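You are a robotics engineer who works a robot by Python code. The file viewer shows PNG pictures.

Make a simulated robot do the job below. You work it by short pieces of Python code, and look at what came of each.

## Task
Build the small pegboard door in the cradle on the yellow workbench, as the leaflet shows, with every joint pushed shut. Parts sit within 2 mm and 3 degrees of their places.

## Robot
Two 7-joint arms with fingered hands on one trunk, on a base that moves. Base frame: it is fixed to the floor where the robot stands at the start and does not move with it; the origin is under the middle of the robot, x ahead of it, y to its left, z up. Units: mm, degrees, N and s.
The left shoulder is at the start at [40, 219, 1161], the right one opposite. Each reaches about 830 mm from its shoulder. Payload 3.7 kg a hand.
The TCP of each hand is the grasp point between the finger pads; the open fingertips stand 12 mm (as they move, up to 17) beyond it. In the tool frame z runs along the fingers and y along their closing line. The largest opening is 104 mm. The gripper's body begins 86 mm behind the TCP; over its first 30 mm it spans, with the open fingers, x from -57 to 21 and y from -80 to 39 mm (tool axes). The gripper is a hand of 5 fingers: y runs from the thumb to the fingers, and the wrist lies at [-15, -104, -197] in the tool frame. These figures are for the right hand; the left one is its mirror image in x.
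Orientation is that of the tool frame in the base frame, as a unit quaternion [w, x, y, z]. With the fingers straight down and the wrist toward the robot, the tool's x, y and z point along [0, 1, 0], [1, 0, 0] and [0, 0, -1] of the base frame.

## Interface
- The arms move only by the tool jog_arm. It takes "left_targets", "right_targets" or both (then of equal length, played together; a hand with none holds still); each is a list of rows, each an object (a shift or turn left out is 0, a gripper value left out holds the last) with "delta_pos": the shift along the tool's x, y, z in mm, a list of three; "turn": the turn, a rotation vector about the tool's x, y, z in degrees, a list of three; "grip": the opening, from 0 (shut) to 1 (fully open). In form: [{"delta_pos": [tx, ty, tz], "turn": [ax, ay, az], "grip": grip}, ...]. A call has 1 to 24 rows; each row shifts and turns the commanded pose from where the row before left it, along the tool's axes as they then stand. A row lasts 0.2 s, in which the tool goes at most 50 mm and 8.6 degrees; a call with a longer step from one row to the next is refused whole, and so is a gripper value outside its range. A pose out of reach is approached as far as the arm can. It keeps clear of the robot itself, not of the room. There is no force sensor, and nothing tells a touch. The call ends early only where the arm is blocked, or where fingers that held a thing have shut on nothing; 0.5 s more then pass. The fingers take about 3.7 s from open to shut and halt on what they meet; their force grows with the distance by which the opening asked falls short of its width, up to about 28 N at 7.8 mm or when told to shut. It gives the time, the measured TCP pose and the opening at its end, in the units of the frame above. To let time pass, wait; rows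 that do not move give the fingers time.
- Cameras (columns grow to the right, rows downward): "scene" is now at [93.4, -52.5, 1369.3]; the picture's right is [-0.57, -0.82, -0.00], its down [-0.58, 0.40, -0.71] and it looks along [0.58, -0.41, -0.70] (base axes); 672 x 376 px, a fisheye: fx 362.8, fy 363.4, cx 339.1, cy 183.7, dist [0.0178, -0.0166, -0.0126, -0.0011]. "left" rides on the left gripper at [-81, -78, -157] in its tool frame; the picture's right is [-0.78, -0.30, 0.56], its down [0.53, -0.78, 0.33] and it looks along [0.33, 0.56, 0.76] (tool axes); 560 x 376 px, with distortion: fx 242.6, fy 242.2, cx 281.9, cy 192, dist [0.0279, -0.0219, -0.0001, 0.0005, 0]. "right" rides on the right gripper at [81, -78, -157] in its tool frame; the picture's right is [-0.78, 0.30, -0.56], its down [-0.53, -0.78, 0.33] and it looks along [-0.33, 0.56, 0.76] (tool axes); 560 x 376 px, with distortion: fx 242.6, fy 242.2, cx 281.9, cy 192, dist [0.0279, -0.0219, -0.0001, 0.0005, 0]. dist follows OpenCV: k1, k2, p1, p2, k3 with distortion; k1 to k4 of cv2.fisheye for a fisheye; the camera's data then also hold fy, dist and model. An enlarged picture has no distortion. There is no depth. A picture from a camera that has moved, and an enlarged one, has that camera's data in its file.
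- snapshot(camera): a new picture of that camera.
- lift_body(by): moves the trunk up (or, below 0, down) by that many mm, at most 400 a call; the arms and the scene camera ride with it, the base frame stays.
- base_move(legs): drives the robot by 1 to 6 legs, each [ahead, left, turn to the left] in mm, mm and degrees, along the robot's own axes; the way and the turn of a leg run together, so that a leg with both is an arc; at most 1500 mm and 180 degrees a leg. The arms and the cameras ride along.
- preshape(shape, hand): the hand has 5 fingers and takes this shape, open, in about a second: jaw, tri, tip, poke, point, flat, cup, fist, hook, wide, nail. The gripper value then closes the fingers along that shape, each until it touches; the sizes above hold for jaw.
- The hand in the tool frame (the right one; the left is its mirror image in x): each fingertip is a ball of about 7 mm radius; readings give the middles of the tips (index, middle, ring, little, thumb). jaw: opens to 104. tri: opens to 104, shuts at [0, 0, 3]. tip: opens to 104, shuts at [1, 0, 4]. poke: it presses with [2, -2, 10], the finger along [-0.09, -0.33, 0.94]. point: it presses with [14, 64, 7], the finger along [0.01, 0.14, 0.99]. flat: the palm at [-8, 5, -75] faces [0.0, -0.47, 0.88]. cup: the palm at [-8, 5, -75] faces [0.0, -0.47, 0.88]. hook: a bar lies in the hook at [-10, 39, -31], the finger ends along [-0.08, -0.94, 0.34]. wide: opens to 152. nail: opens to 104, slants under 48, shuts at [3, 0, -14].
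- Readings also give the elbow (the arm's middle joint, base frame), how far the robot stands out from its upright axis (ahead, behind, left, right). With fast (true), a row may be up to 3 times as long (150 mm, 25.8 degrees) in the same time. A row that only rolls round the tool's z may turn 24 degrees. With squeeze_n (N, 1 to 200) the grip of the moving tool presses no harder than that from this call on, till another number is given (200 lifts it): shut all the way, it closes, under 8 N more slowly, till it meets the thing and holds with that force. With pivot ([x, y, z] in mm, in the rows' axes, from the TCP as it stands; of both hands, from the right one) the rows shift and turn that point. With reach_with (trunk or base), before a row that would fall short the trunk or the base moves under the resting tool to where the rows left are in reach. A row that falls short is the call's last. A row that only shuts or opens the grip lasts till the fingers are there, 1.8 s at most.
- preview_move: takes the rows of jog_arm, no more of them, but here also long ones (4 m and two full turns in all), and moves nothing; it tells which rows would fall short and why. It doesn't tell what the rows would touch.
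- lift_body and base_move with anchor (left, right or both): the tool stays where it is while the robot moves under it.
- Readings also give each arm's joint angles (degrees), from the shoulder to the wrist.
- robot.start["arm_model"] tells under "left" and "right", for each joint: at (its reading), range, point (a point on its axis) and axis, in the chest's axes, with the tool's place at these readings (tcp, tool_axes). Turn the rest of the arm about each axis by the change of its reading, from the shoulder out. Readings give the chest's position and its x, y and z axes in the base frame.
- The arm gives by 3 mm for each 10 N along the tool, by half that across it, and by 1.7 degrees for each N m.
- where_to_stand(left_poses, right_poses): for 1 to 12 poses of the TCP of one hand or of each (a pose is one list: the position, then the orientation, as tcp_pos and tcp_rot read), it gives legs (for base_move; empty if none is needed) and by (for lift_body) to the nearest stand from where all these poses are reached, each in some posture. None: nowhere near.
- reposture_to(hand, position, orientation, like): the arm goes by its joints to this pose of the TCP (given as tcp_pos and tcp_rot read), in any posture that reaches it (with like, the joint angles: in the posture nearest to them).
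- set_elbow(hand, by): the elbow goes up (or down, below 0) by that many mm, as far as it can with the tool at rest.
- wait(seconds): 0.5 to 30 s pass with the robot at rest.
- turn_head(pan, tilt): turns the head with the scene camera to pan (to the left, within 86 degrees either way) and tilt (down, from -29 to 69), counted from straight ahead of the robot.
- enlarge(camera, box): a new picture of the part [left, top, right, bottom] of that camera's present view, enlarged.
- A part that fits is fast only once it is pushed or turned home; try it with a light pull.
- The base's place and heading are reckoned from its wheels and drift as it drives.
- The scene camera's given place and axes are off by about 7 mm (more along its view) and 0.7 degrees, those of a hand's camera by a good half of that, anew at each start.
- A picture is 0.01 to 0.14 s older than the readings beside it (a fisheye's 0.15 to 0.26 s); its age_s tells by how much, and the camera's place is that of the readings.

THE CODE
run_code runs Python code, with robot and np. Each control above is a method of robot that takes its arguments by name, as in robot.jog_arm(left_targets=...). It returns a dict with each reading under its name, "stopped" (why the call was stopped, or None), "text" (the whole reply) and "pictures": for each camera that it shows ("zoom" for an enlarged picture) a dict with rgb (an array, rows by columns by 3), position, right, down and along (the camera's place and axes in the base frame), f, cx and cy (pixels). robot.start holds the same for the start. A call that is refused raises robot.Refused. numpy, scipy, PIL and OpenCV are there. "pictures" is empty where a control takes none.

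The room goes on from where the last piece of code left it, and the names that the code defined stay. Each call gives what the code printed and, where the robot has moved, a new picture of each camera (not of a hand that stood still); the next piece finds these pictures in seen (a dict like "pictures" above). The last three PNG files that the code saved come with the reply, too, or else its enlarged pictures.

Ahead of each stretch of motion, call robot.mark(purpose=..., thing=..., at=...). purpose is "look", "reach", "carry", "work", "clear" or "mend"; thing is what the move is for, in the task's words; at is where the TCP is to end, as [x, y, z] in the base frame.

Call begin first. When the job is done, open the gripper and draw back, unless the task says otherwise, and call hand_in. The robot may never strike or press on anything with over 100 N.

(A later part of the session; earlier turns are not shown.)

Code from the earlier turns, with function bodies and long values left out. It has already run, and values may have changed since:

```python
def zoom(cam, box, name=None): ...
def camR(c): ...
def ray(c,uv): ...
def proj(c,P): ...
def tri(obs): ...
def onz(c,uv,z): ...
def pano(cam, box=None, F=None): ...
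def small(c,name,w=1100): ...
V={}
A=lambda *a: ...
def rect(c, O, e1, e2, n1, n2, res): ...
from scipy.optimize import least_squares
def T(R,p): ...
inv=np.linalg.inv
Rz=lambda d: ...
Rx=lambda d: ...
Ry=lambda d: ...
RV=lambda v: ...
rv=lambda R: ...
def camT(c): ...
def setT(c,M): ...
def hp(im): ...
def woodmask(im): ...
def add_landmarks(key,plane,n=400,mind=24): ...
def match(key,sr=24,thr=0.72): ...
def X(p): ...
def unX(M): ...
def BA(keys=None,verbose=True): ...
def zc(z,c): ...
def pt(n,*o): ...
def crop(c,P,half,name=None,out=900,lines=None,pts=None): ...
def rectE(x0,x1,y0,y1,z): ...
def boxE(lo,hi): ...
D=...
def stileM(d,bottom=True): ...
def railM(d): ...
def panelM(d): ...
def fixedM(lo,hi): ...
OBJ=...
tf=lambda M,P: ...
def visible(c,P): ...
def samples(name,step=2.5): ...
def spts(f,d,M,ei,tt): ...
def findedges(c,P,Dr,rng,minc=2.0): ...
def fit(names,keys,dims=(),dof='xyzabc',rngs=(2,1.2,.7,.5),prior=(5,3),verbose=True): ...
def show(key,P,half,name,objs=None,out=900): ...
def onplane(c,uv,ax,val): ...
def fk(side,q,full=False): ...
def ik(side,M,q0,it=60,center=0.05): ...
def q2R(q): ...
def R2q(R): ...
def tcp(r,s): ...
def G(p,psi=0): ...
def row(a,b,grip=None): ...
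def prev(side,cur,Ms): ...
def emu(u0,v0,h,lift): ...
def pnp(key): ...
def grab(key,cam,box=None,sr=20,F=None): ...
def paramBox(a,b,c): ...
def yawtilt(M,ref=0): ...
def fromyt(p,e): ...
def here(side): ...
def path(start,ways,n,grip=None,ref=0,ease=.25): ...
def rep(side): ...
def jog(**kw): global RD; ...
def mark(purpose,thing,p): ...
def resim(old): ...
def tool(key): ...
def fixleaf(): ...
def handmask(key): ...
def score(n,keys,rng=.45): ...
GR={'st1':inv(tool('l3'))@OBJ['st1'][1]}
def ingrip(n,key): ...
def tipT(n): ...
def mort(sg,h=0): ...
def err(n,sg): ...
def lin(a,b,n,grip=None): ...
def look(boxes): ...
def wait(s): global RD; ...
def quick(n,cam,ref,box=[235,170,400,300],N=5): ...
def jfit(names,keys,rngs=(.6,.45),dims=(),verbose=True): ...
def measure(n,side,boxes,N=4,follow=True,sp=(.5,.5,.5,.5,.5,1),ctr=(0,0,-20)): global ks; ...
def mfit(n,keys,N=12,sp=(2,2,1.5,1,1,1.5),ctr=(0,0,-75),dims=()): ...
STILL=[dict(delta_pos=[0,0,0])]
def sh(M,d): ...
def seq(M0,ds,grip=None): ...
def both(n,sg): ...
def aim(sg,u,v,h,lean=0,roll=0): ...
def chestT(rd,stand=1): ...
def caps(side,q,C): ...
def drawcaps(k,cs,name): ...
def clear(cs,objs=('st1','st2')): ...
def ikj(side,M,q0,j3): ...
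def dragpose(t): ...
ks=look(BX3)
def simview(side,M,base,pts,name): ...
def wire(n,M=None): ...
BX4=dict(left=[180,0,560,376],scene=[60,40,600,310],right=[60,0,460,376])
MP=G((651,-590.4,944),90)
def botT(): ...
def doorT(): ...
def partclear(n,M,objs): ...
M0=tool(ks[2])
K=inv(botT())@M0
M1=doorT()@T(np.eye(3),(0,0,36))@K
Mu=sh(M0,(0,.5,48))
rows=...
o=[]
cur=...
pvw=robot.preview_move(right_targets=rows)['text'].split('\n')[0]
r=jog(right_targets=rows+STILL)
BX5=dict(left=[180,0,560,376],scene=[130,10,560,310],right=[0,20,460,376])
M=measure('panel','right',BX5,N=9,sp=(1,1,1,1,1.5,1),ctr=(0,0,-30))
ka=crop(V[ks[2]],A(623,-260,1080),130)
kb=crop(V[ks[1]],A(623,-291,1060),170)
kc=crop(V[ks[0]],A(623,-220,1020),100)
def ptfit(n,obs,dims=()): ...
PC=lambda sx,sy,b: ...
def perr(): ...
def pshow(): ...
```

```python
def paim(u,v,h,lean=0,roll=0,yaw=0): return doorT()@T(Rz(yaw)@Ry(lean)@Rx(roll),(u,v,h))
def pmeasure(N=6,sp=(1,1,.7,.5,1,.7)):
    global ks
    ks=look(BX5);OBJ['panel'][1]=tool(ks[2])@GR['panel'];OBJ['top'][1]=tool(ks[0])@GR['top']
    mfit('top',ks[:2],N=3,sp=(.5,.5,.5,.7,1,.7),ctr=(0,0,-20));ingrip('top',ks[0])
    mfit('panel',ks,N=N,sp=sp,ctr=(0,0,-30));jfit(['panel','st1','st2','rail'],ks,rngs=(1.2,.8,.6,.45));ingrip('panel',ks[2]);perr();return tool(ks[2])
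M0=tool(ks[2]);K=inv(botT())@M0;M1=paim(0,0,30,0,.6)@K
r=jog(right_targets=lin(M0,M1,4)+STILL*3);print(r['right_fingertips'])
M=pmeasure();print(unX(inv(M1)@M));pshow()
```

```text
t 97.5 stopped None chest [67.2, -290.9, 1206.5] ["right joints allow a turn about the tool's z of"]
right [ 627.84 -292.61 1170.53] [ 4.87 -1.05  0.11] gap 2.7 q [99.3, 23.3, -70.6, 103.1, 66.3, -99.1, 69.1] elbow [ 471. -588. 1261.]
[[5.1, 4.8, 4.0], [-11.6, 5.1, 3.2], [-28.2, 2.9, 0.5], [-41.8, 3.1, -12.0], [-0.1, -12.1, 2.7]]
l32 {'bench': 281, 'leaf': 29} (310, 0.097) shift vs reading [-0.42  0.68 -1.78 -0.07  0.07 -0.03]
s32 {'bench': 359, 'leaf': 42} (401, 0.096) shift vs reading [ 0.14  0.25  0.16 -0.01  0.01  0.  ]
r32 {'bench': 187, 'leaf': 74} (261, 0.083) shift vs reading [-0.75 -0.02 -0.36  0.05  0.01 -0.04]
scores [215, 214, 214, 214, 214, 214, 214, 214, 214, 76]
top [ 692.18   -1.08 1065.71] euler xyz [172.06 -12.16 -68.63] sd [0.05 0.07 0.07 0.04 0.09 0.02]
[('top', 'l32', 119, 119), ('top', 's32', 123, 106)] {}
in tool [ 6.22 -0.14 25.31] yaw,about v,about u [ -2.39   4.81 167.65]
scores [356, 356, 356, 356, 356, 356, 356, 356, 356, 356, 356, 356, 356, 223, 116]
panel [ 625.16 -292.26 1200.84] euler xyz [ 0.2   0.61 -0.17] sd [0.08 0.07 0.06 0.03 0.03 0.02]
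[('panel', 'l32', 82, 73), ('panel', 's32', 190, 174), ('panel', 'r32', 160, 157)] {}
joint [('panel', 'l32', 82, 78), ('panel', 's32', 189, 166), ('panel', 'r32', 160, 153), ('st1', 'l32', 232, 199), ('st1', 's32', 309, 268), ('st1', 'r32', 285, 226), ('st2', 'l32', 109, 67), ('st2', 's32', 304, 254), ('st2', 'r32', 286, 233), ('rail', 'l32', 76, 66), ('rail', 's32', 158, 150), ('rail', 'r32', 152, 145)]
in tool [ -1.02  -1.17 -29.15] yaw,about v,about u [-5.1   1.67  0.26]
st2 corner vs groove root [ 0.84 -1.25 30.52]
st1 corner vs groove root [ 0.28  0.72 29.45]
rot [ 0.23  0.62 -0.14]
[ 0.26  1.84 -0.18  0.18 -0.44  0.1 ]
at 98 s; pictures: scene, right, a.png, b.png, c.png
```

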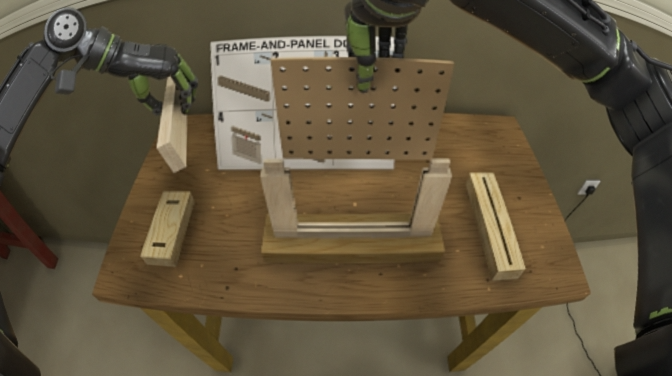

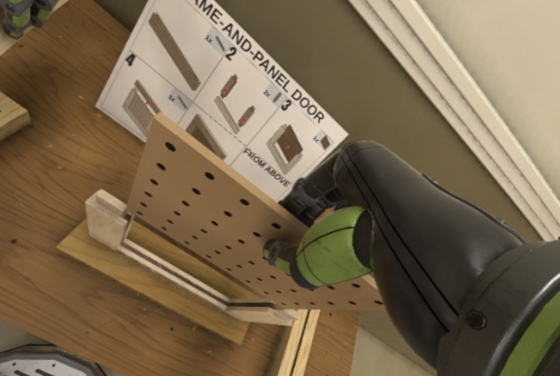

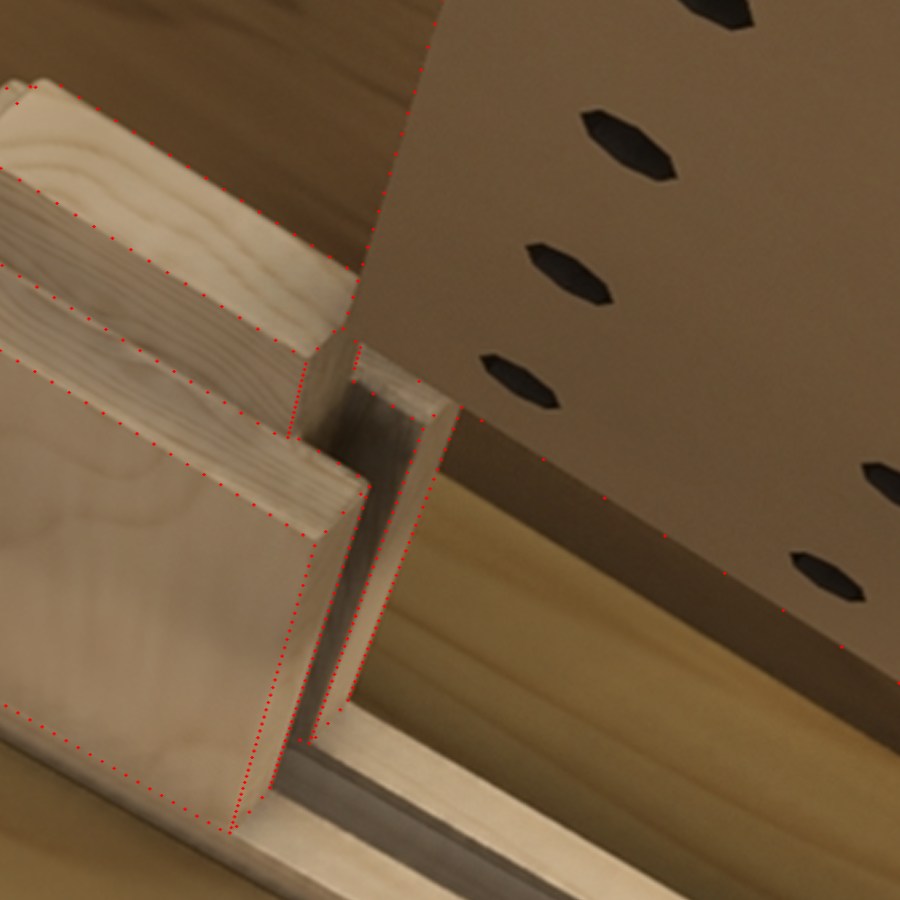

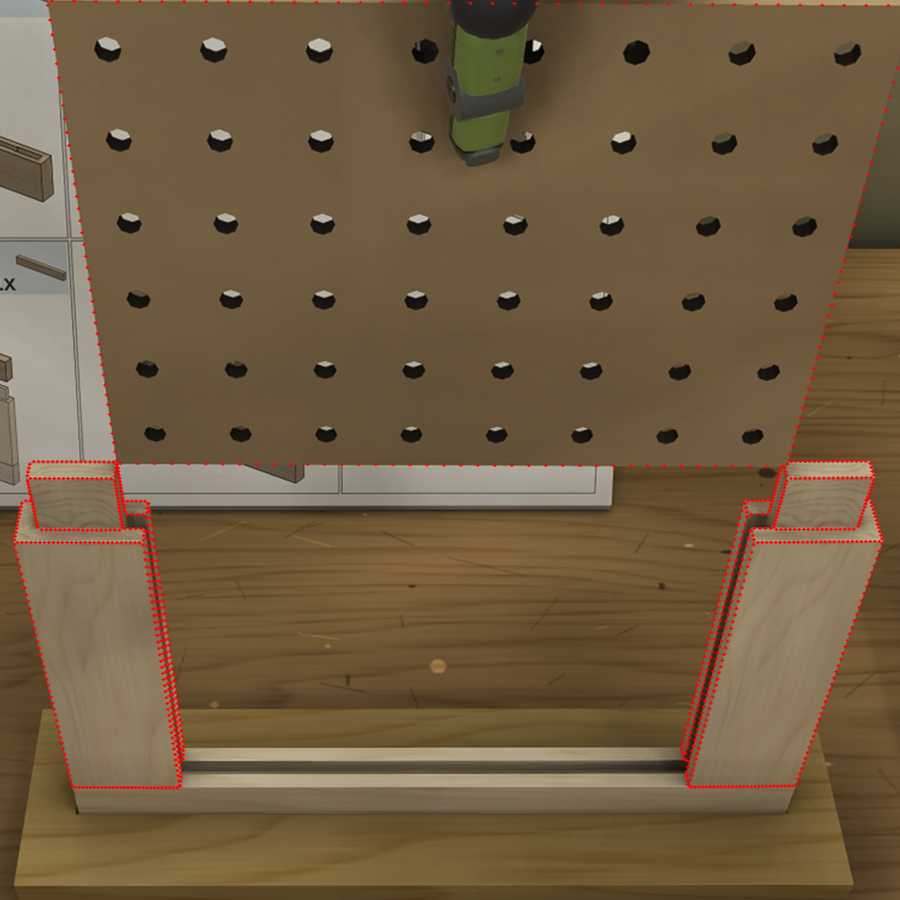

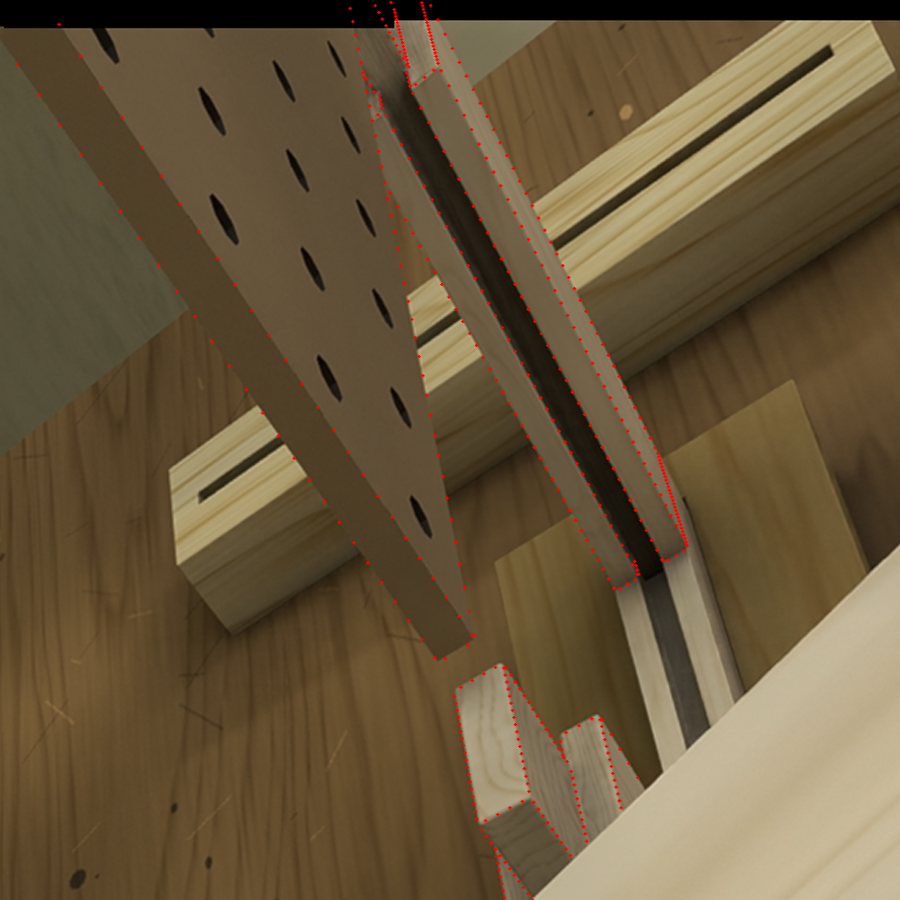

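```python
M0=tool(ks[2])
r=jog(right_targets=seq(M0,[(0,.25,-3),(0,.25,-6),(0,.25,-10)])+STILL*2);print(r['right_fingertips'])
M=pmeasure(3);print(M[:3,3]-M0[:3,3]);pshow()
```

```text
t 98.7 stopped None chest [67.2, -291.0, 1206.5] ["right joints allow a turn about the tool's z of"]
right [ 626.73 -290.32 1159.03] [ 4.87 -1.05  0.11] gap 2.7 q [98.2, 23.5, -71.1, 104.3, 65.3, -98.8, 70.1] elbow [ 469. -587. 1255.]
[[5.1, 4.8, 4.0], [-11.6, 5.1, 3.2], [-28.2, 2.9, 0.5], [-41.8, 3.1, -12.0], [-0.1, -12.1, 2.7]]
l33 {'bench': 288, 'leaf': 29} (317, 0.096) shift vs reading [-0.47  0.68 -1.73 -0.08  0.08 -0.03]
s33 {'bench': 360, 'leaf': 46} (406, 0.096) shift vs reading [ 0.12  0.14  0.26 -0.01  0.01  0.  ]
r33 {'bench': 187, 'leaf': 75} (262, 0.081) shift vs reading [-0.93 -0.48 -0.06 -0.07 -0.04 -0.01]
scores [216, 216, 216, 216, 216, 216, 216, 216, 97, 79]
top [ 692.18   -1.23 1065.82] euler xyz [172.07 -12.15 -68.64] sd [0.05 0.07 0.06 0.03 0.09 0.02]
[('top', 'l33', 120, 119), ('top', 's33', 122, 107)] {}
in tool [ 6.22 -0.14 25.31] yaw,about v,about u [ -2.4    4.8  167.66]
scores [342, 342, 342, 342, 342, 342, 342, 342, 342, 342, 128, 122]
panel [ 623.68 -291.13 1189.81] euler xyz [ 0.17  1.05 -0.28] sd [0.08 0.06 0.07 0.03 0.03 0.03]
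[('panel', 'l33', 91, 71), ('panel', 's33', 179, 148), ('panel', 'r33', 161, 158)] {}
joint [('panel', 'l33', 92, 86), ('panel', 's33', 180, 128), ('panel', 'r33', 162, 157), ('st1', 'l33', 213, 187), ('st1', 's33', 305, 257), ('st1', 'r33', 262, 210), ('st2', 'l33', 108, 69), ('st2', 's33', 295, 241), ('st2', 'r33', 279, 218), ('rail', 'l33', 77, 62), ('rail', 's33', 158, 149), ('rail', 'r33', 154, 148)]
in tool [ -0.97  -0.9  -28.97] yaw,about v,about u [-5.19  2.07  0.24]
st2 corner vs groove root [-1.64 -0.2  19.47]
st1 corner vs groove root [-2.7   1.73 18.54]
rot [ 0.19  1.01 -0.27]
[ -1.94   1.1  -10.7 ]
at 99 s; pictures: scene, right, a.png, b.png, c.png
```

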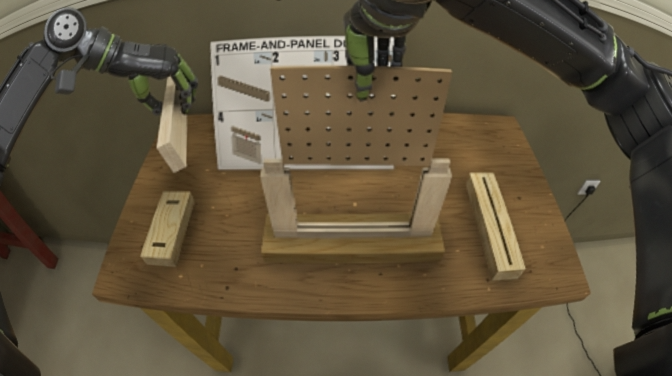

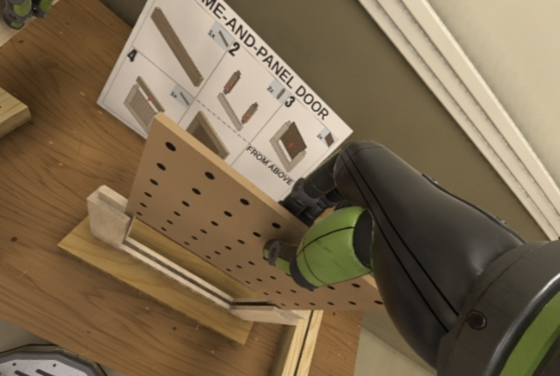

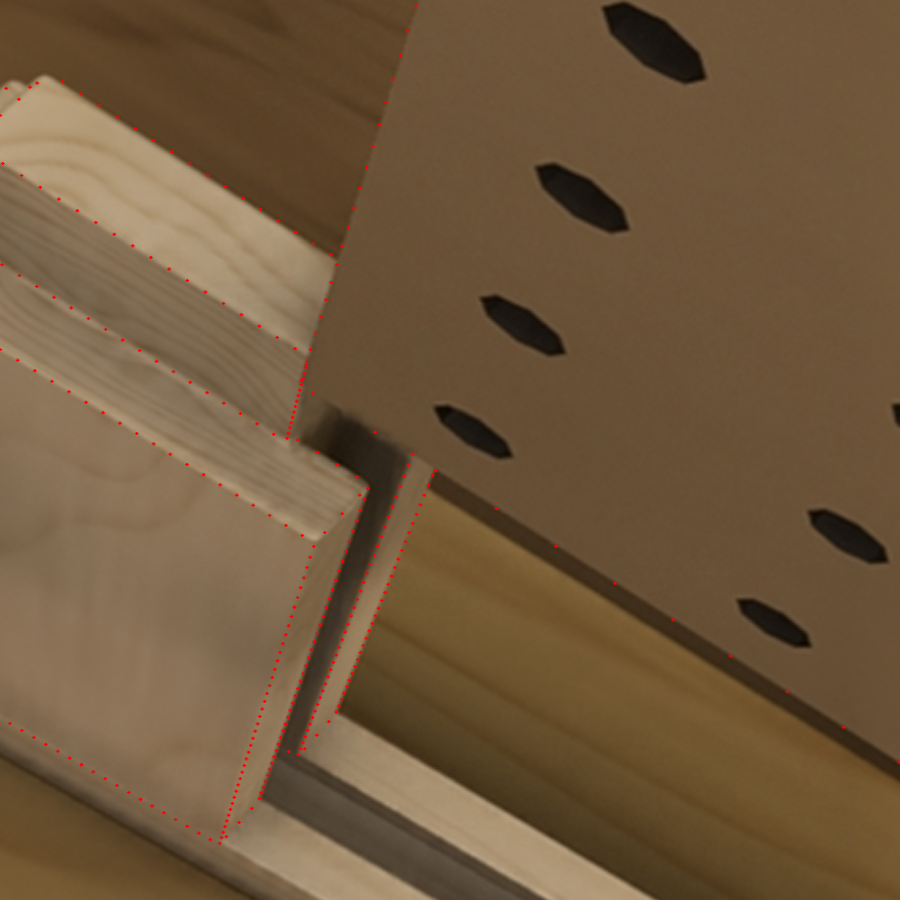

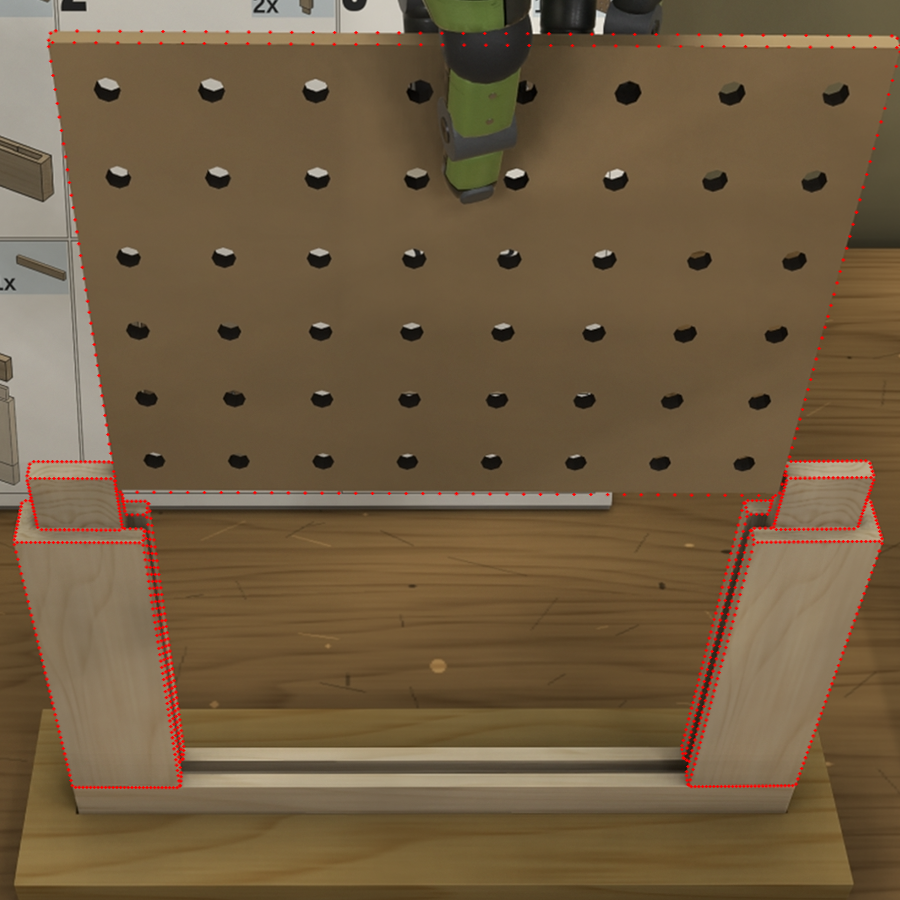

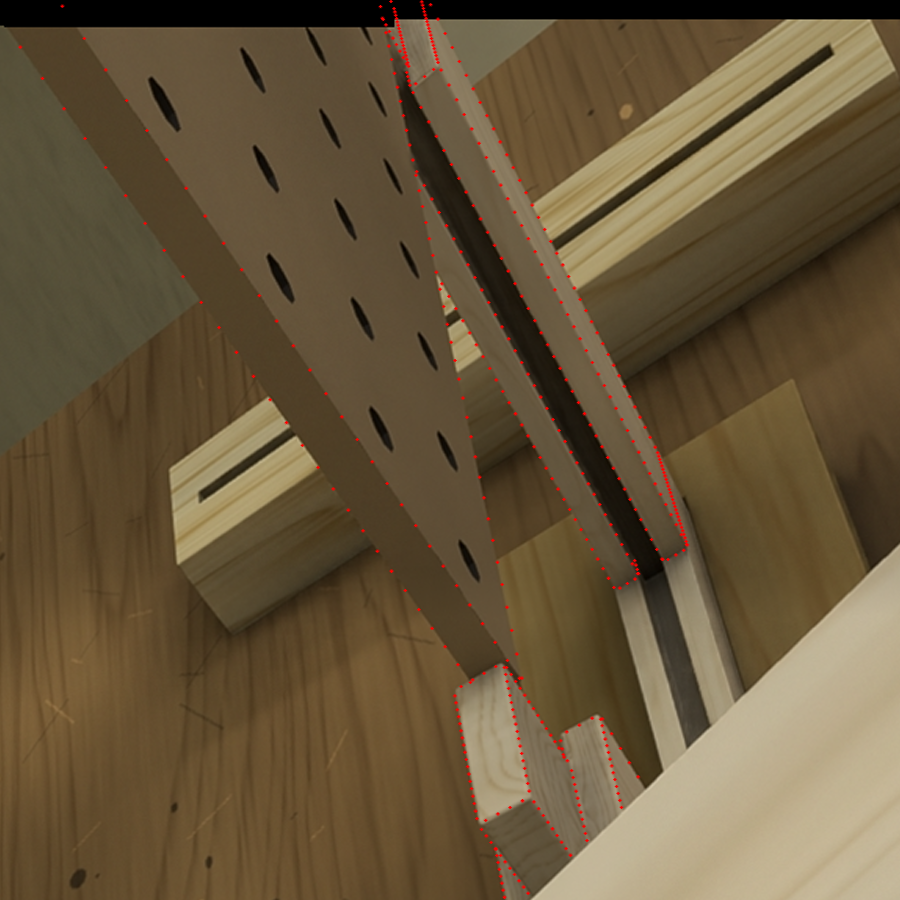

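```python
M0=tool(ks[2]);K=inv(botT())@M0;M1=paim(.5,0.1,2.8,.7,.3)@K
r=jog(right_targets=lin(M0,M1,3)+STILL*3);print(r['right_fingertips'])
M=pmeasure(3);print(unX(inv(M1)@M));pshow()
```

```text
t 99.9 stopped None chest [67.2, -291.0, 1206.5] ["right joints allow a turn about the tool's z of"]
right [ 628.82 -291.63 1142.63] [ 5.45 -1.6   0.7 ] gap 2.7 q [96.0, 24.7, -71.9, 106.2, 63.2, -96.9, 70.6] elbow [ 469. -594. 1245.]
[[5.1, 4.8, 4.0], [-11.6, 5.1, 3.2], [-28.2, 2.9, 0.5], [-41.8, 3.1, -12.0], [-0.1, -12.1, 2.7]]
l34 {'bench': 274, 'leaf': 29} (303, 0.097) shift vs reading [-0.4   0.66 -1.8  -0.08  0.07 -0.02]
s34 {'bench': 352, 'leaf': 47} (399, 0.099) shift vs reading [ 0.44  0.26  0.12 -0.01 -0.    0.01]
r34 {'bench': 175, 'leaf': 74} (249, 0.084) shift vs reading [ 0.19 -0.46 -1.15 -0.05  0.12  0.05]
scores [213, 213, 213, 213, 213, 213, 213, 213, 176, 78]
top [ 692.12   -1.19 1065.59] euler xyz [172.02 -12.08 -68.6 ] sd [0.07 0.07 0.07 0.04 0.11 0.02]
[('top', 'l34', 119, 119), ('top', 's34', 123, 113)] {}
in tool [ 6.14 -0.1  25.45] yaw,about v,about u [ -2.44   4.74 167.61]
scores [368, 368, 368, 368, 368, 368, 368, 368, 368, 214, 163, 160]
panel [ 625.4  -293.1  1173.42] euler xyz [0.61 0.46 0.25] sd [0.07 0.05 0.06 0.03 0.03 0.02]
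[('panel', 'l34', 93, 91), ('panel', 's34', 188, 168), ('panel', 'r34', 161, 155)] {}
joint [('panel', 'l34', 93, 90), ('panel', 's34', 189, 164), ('panel', 'r34', 163, 161), ('st1', 'l34', 208, 183), ('st1', 's34', 291, 248), ('st1', 'r34', 270, 204), ('st2', 'l34', 108, 73), ('st2', 's34', 289, 244), ('st2', 'r34', 270, 212), ('rail', 'l34', 74, 63), ('rail', 's34', 157, 149), ('rail', 'r34', 152, 147)]
in tool [ -1.02  -1.06 -29.35] yaw,about v,about u [-5.21  2.01  0.22]
st2 corner vs groove root [ 0.67 -0.88  3.97]
st1 corner vs groove root [1.64 1.07 1.36]
rot [0.62 0.47 0.25]
[-0.76  0.28  0.76 -0.2   0.34 -0.26]
at 100 s; pictures: scene, right, a.png, b.png, c.png
```

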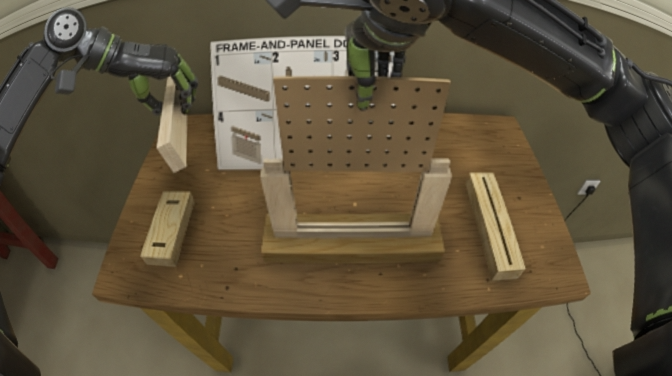

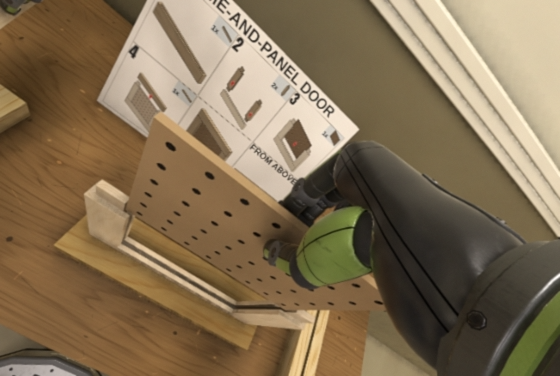

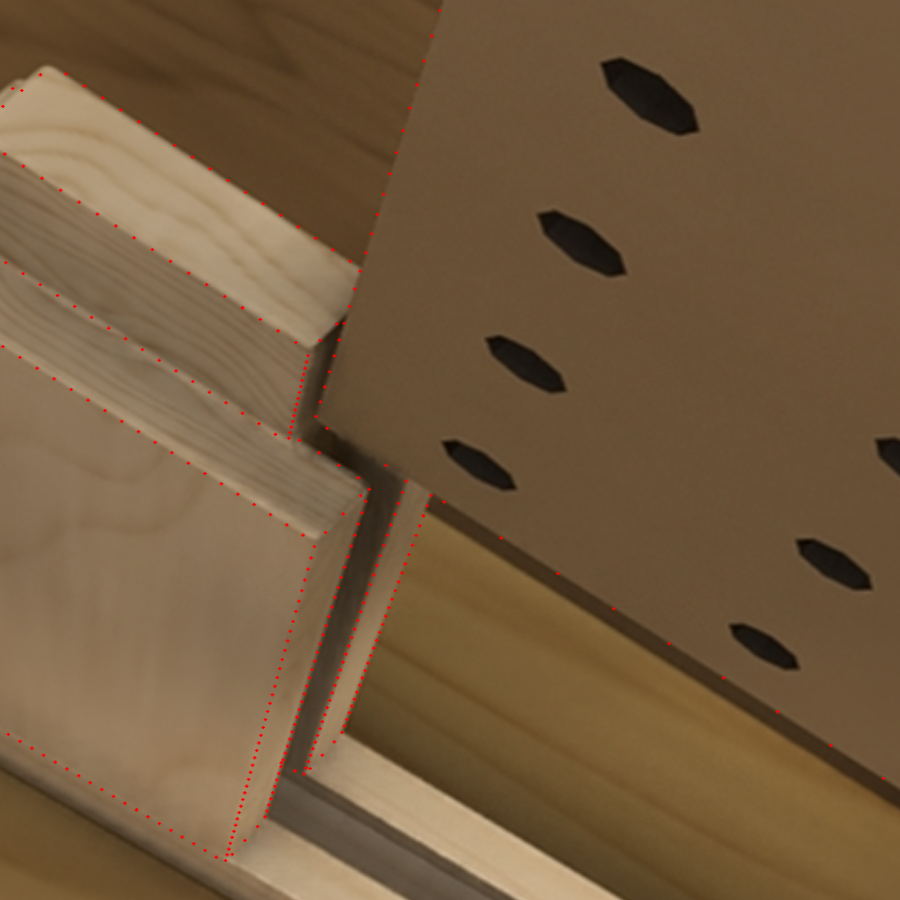

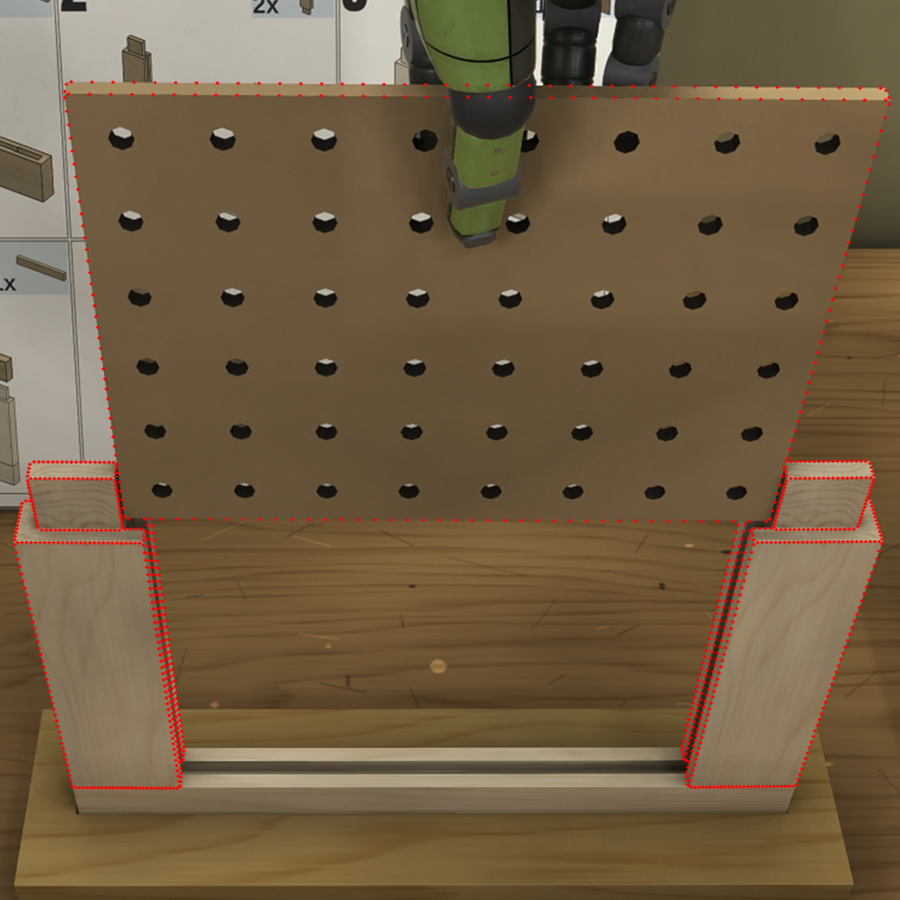

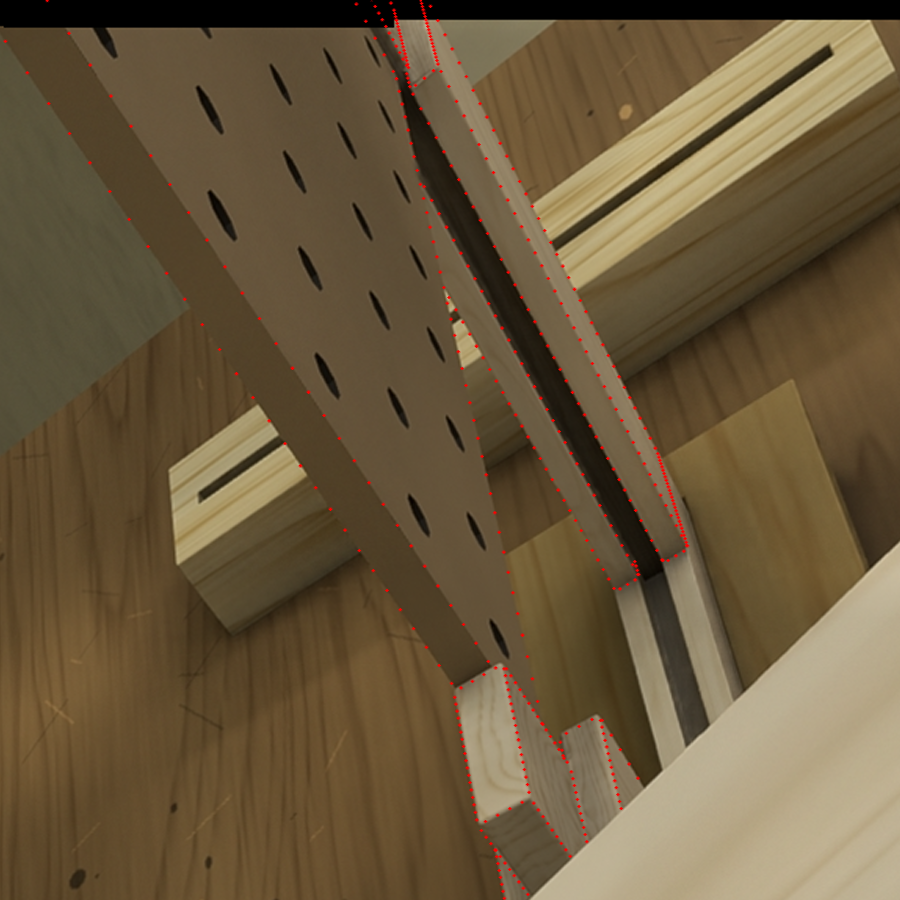

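```python
M0=tool(ks[2])
rows=seq(M0,[(-.6,0,-.6),(-1.1,0,-1.4),(-1.4,0,-2.2),(-1.4,0,-3.0)]);rows[0]['turn']=[0,0,.2]
r=jog(right_targets=rows+STILL*2);print(r['right_fingertips'])
M=pmeasure(3);print(M[:3,3]-M0[:3,3]);pshow()
```

```text
t 101.2 stopped None chest [67.2, -291.0, 1206.5] ["right joints allow a turn about the tool's z of"]
right [ 625.81 -293.55 1140.53] [ 4.87 -1.54  0.6 ] gap 2.7 q [95.9, 24.8, -72.1, 106.7, 63.1, -97.3, 71.3] elbow [ 467. -595. 1244.]
[[5.1, 4.8, 4.0], [-11.6, 5.1, 3.2], [-28.2, 2.9, 0.5], [-41.8, 3.1, -12.0], [-0.1, -12.1, 2.7]]
l35 {'bench': 283, 'leaf': 29} (312, 0.096) shift vs reading [-0.36  0.69 -1.78 -0.07  0.07 -0.03]
s35 {'bench': 360, 'leaf': 47} (407, 0.1) shift vs reading [ 0.11  0.16  0.19 -0.01  0.   -0.  ]
r35 {'bench': 170, 'leaf': 74} (244, 0.079) shift vs reading [-0.65  0.29  0.9  -0.02 -0.1  -0.09]
scores [213, 213, 213, 213, 213, 213, 213, 213, 186, 41]
top [ 692.03   -1.17 1065.72] euler xyz [171.68 -12.08 -68.53] sd [0.05 0.07 0.06 0.03 0.09 0.02]
[('top', 'l35', 120, 119), ('top', 's35', 121, 106)] {}
in tool [ 6.08 -0.19 25.34] yaw,about v,about u [ -2.47   4.76 167.28]
scores [350, 350, 350, 350, 350, 350, 350, 350, 350, 350, 126, 105]
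panel [ 623.61 -293.8  1171.12] euler xyz [ 0.55  0.45 -0.27] sd [0.07 0.06 0.06 0.03 0.03 0.02]
[('panel', 'l35', 92, 90), ('panel', 's35', 186, 140), ('panel', 'r35', 160, 154)] {}
joint [('panel', 'l35', 93, 91), ('panel', 's35', 187, 123), ('panel', 'r35', 161, 153), ('st1', 'l35', 201, 171), ('st1', 's35', 288, 247), ('st1', 'r35', 261, 220), ('st2', 'l35', 108, 77), ('st2', 's35', 296, 238), ('st2', 'r35', 273, 212), ('rail', 'l35', 73, 65), ('rail', 's35', 158, 148), ('rail', 'r35', 154, 147)]
in tool [ -0.97  -1.04 -29.22] yaw,about v,about u [-5.23  1.95  0.23]
st2 corner vs groove root [-0.07 -1.71  1.53]
st1 corner vs groove root [-1.12  0.28 -0.92]
rot [ 0.58  0.47 -0.26]
[-1.82 -0.81 -2.15]
at 101 s; pictures: scene, a.png, b.png, c.png
```

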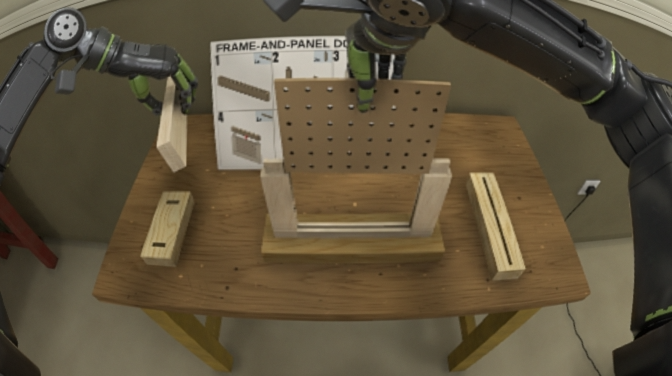

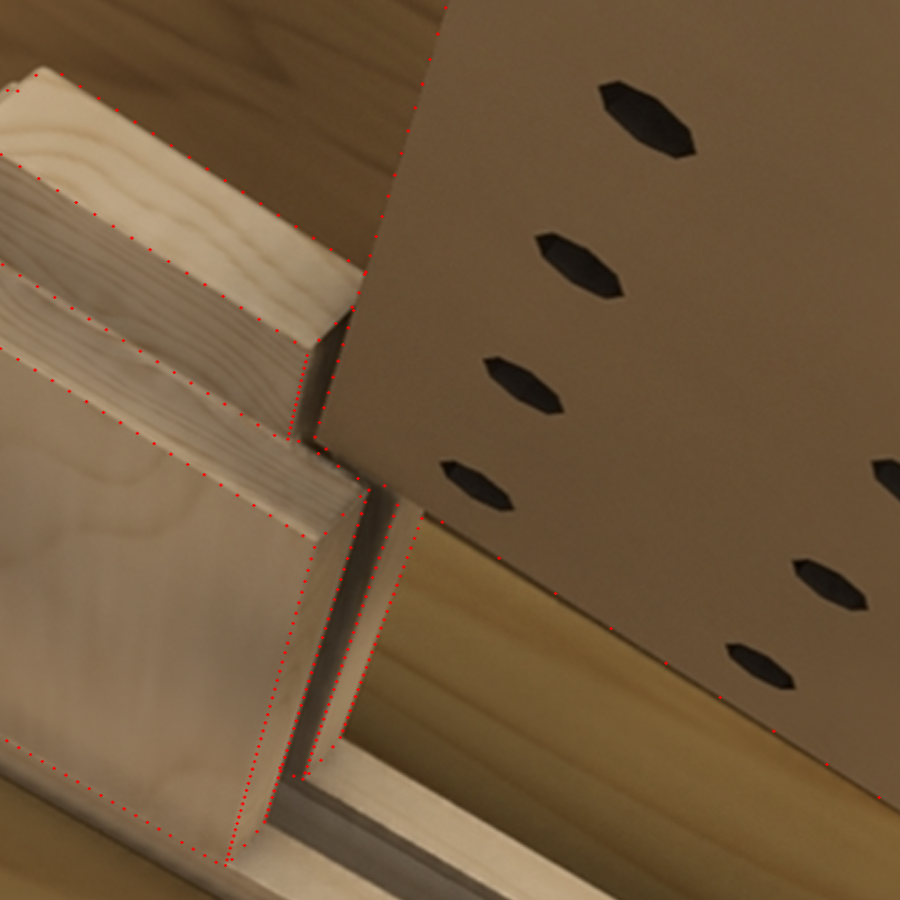

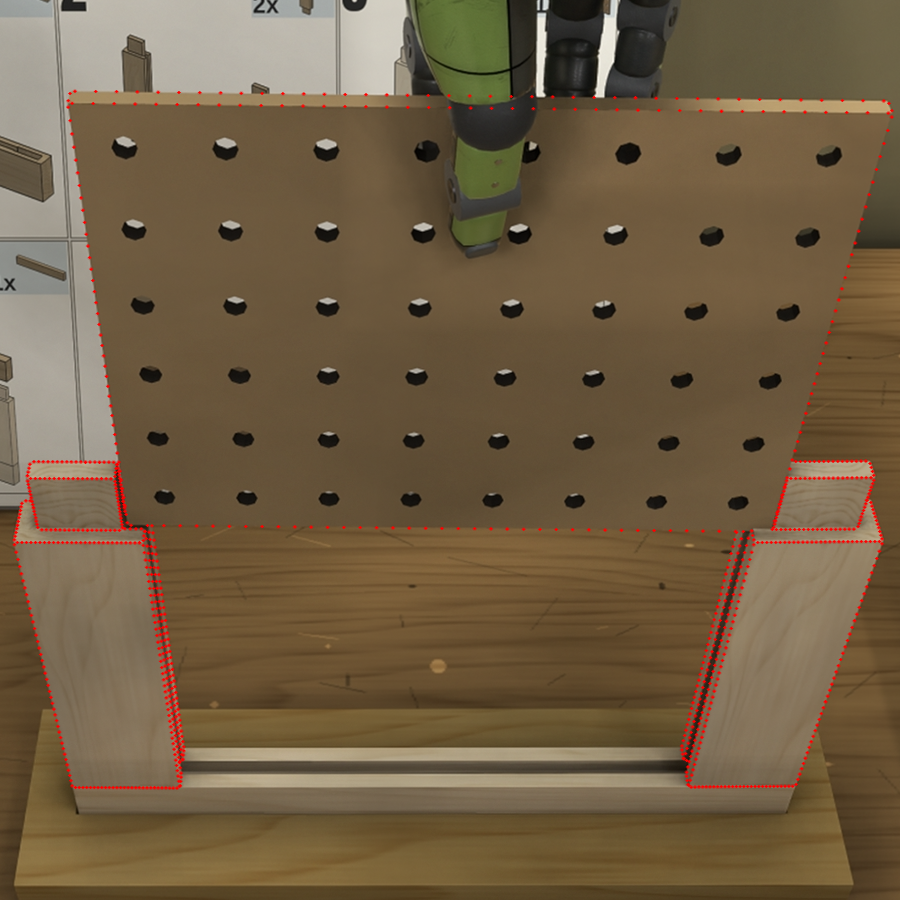

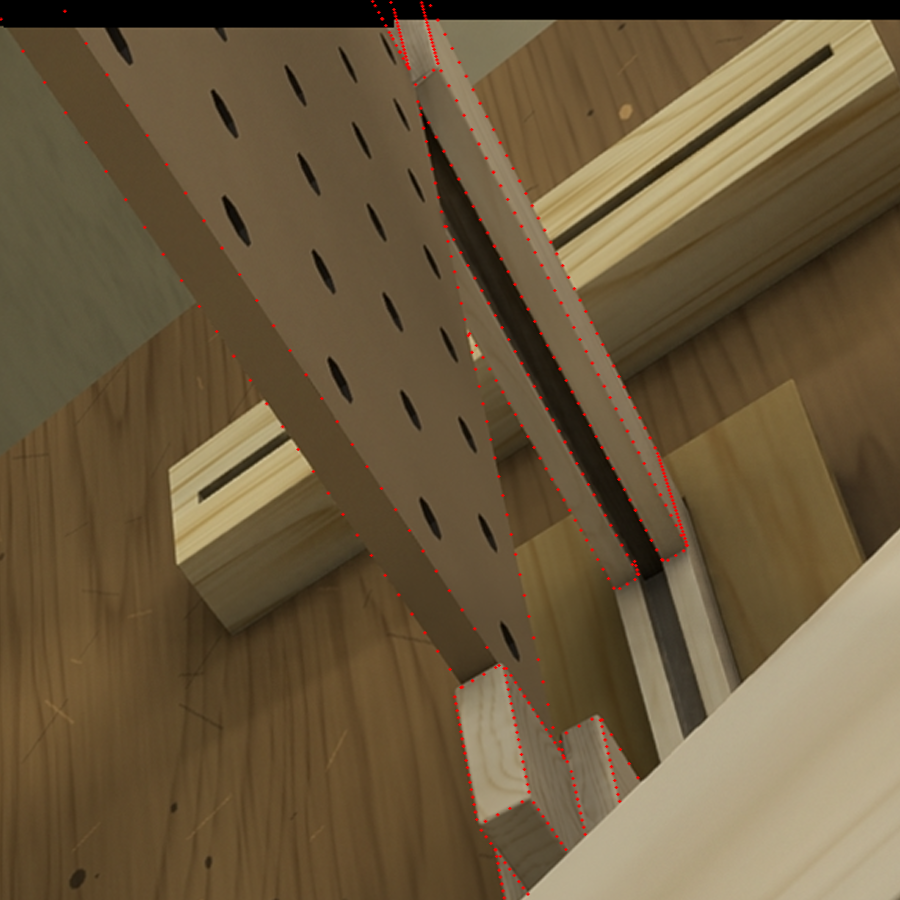

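```python
show(ks[1],(623,-400,1008),18,'a.png',[]);show(ks[2],(623,-400,1008),22,'b.png',[]);show(ks[0],(623,-400,1008),25,'c.png',[])
Msv=OBJ['panel'][1].copy()
for sub in([ks[0],ks[2]],[ks[1],ks[2]],[ks[0],ks[1]],[ks[2]],[ks[1]]):
    OBJ['panel'][1]=Msv.copy();fit('panel',sub,rngs=(1,.6,.45));perr()
OBJ['panel'][1]=Msv;print(unX(OBJ['st1'][1]@T(Rz(180),[0,0,0])),unX(OBJ['st2'][1]))
```

```text
panel [ 623.67 -293.93 1171.06] euler xyz [ 0.61  0.48 -0.23] sd [0.07 0.08 0.11 0.05 0.03 0.02]
[('panel', 'l35', 93, 91), ('panel', 'r35', 160, 155)] {}
st2 corner vs groove root [-0.08 -1.72  1.58]
st1 corner vs groove root [-1.12  0.28 -0.98]
rot [ 0.61  0.48 -0.26]
panel [ 623.73 -293.75 1171.  ] euler xyz [ 0.56  0.47 -0.27] sd [0.09 0.08 0.08 0.03 0.03 0.03]
[('panel', 's35', 187, 149), ('panel', 'r35', 159, 155)] {}
st2 corner vs groove root [ 0.07 -1.7   1.42]
st1 corner vs groove root [-1.12  0.29 -0.93]
rot [ 0.56  0.47 -0.3 ]
panel [ 623.7  -293.79 1171.04] euler xyz [ 0.58  0.48 -0.21] sd [0.16 0.07 0.1  0.04 0.05 0.05]
[('panel', 'l35', 92, 88), ('panel', 's35', 187, 150)] {}
st2 corner vs groove root [-0.1  -1.65  1.5 ]
st1 corner vs groove root [-1.05  0.34 -0.95]
rot [ 0.58  0.48 -0.24]
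panel [ 623.72 -293.87 1170.96] euler xyz [ 0.6   0.48 -0.26] sd [0.15 0.15 0.24 0.06 0.05 0.05]
[('panel', 'r35', 161, 156)] {}
st2 corner vs groove root [ 0.   -1.69  1.46]
st1 corner vs groove root [-1.13  0.3  -1.05]
rot [ 0.6   0.48 -0.29]
panel [ 624.13 -293.75 1170.75] euler xyz [ 0.6   0.43 -0.19] sd [0.2  0.11 0.13 0.05 0.06 0.1 ]
[('panel', 's35', 188, 174)] {}
st2 corner vs groove root [ 0.42 -1.58  1.25]
st1 corner vs groove root [-0.47  0.41 -1.26]
rot [ 0.6   0.43 -0.22]
[ 623.11 -419.14 1005.74   -0.01    0.01    0.58] [ 622.94 -163.75 1005.55   -0.03    0.07   -0.38]
at 101 s; pictures: a.png, b.png, c.png
```

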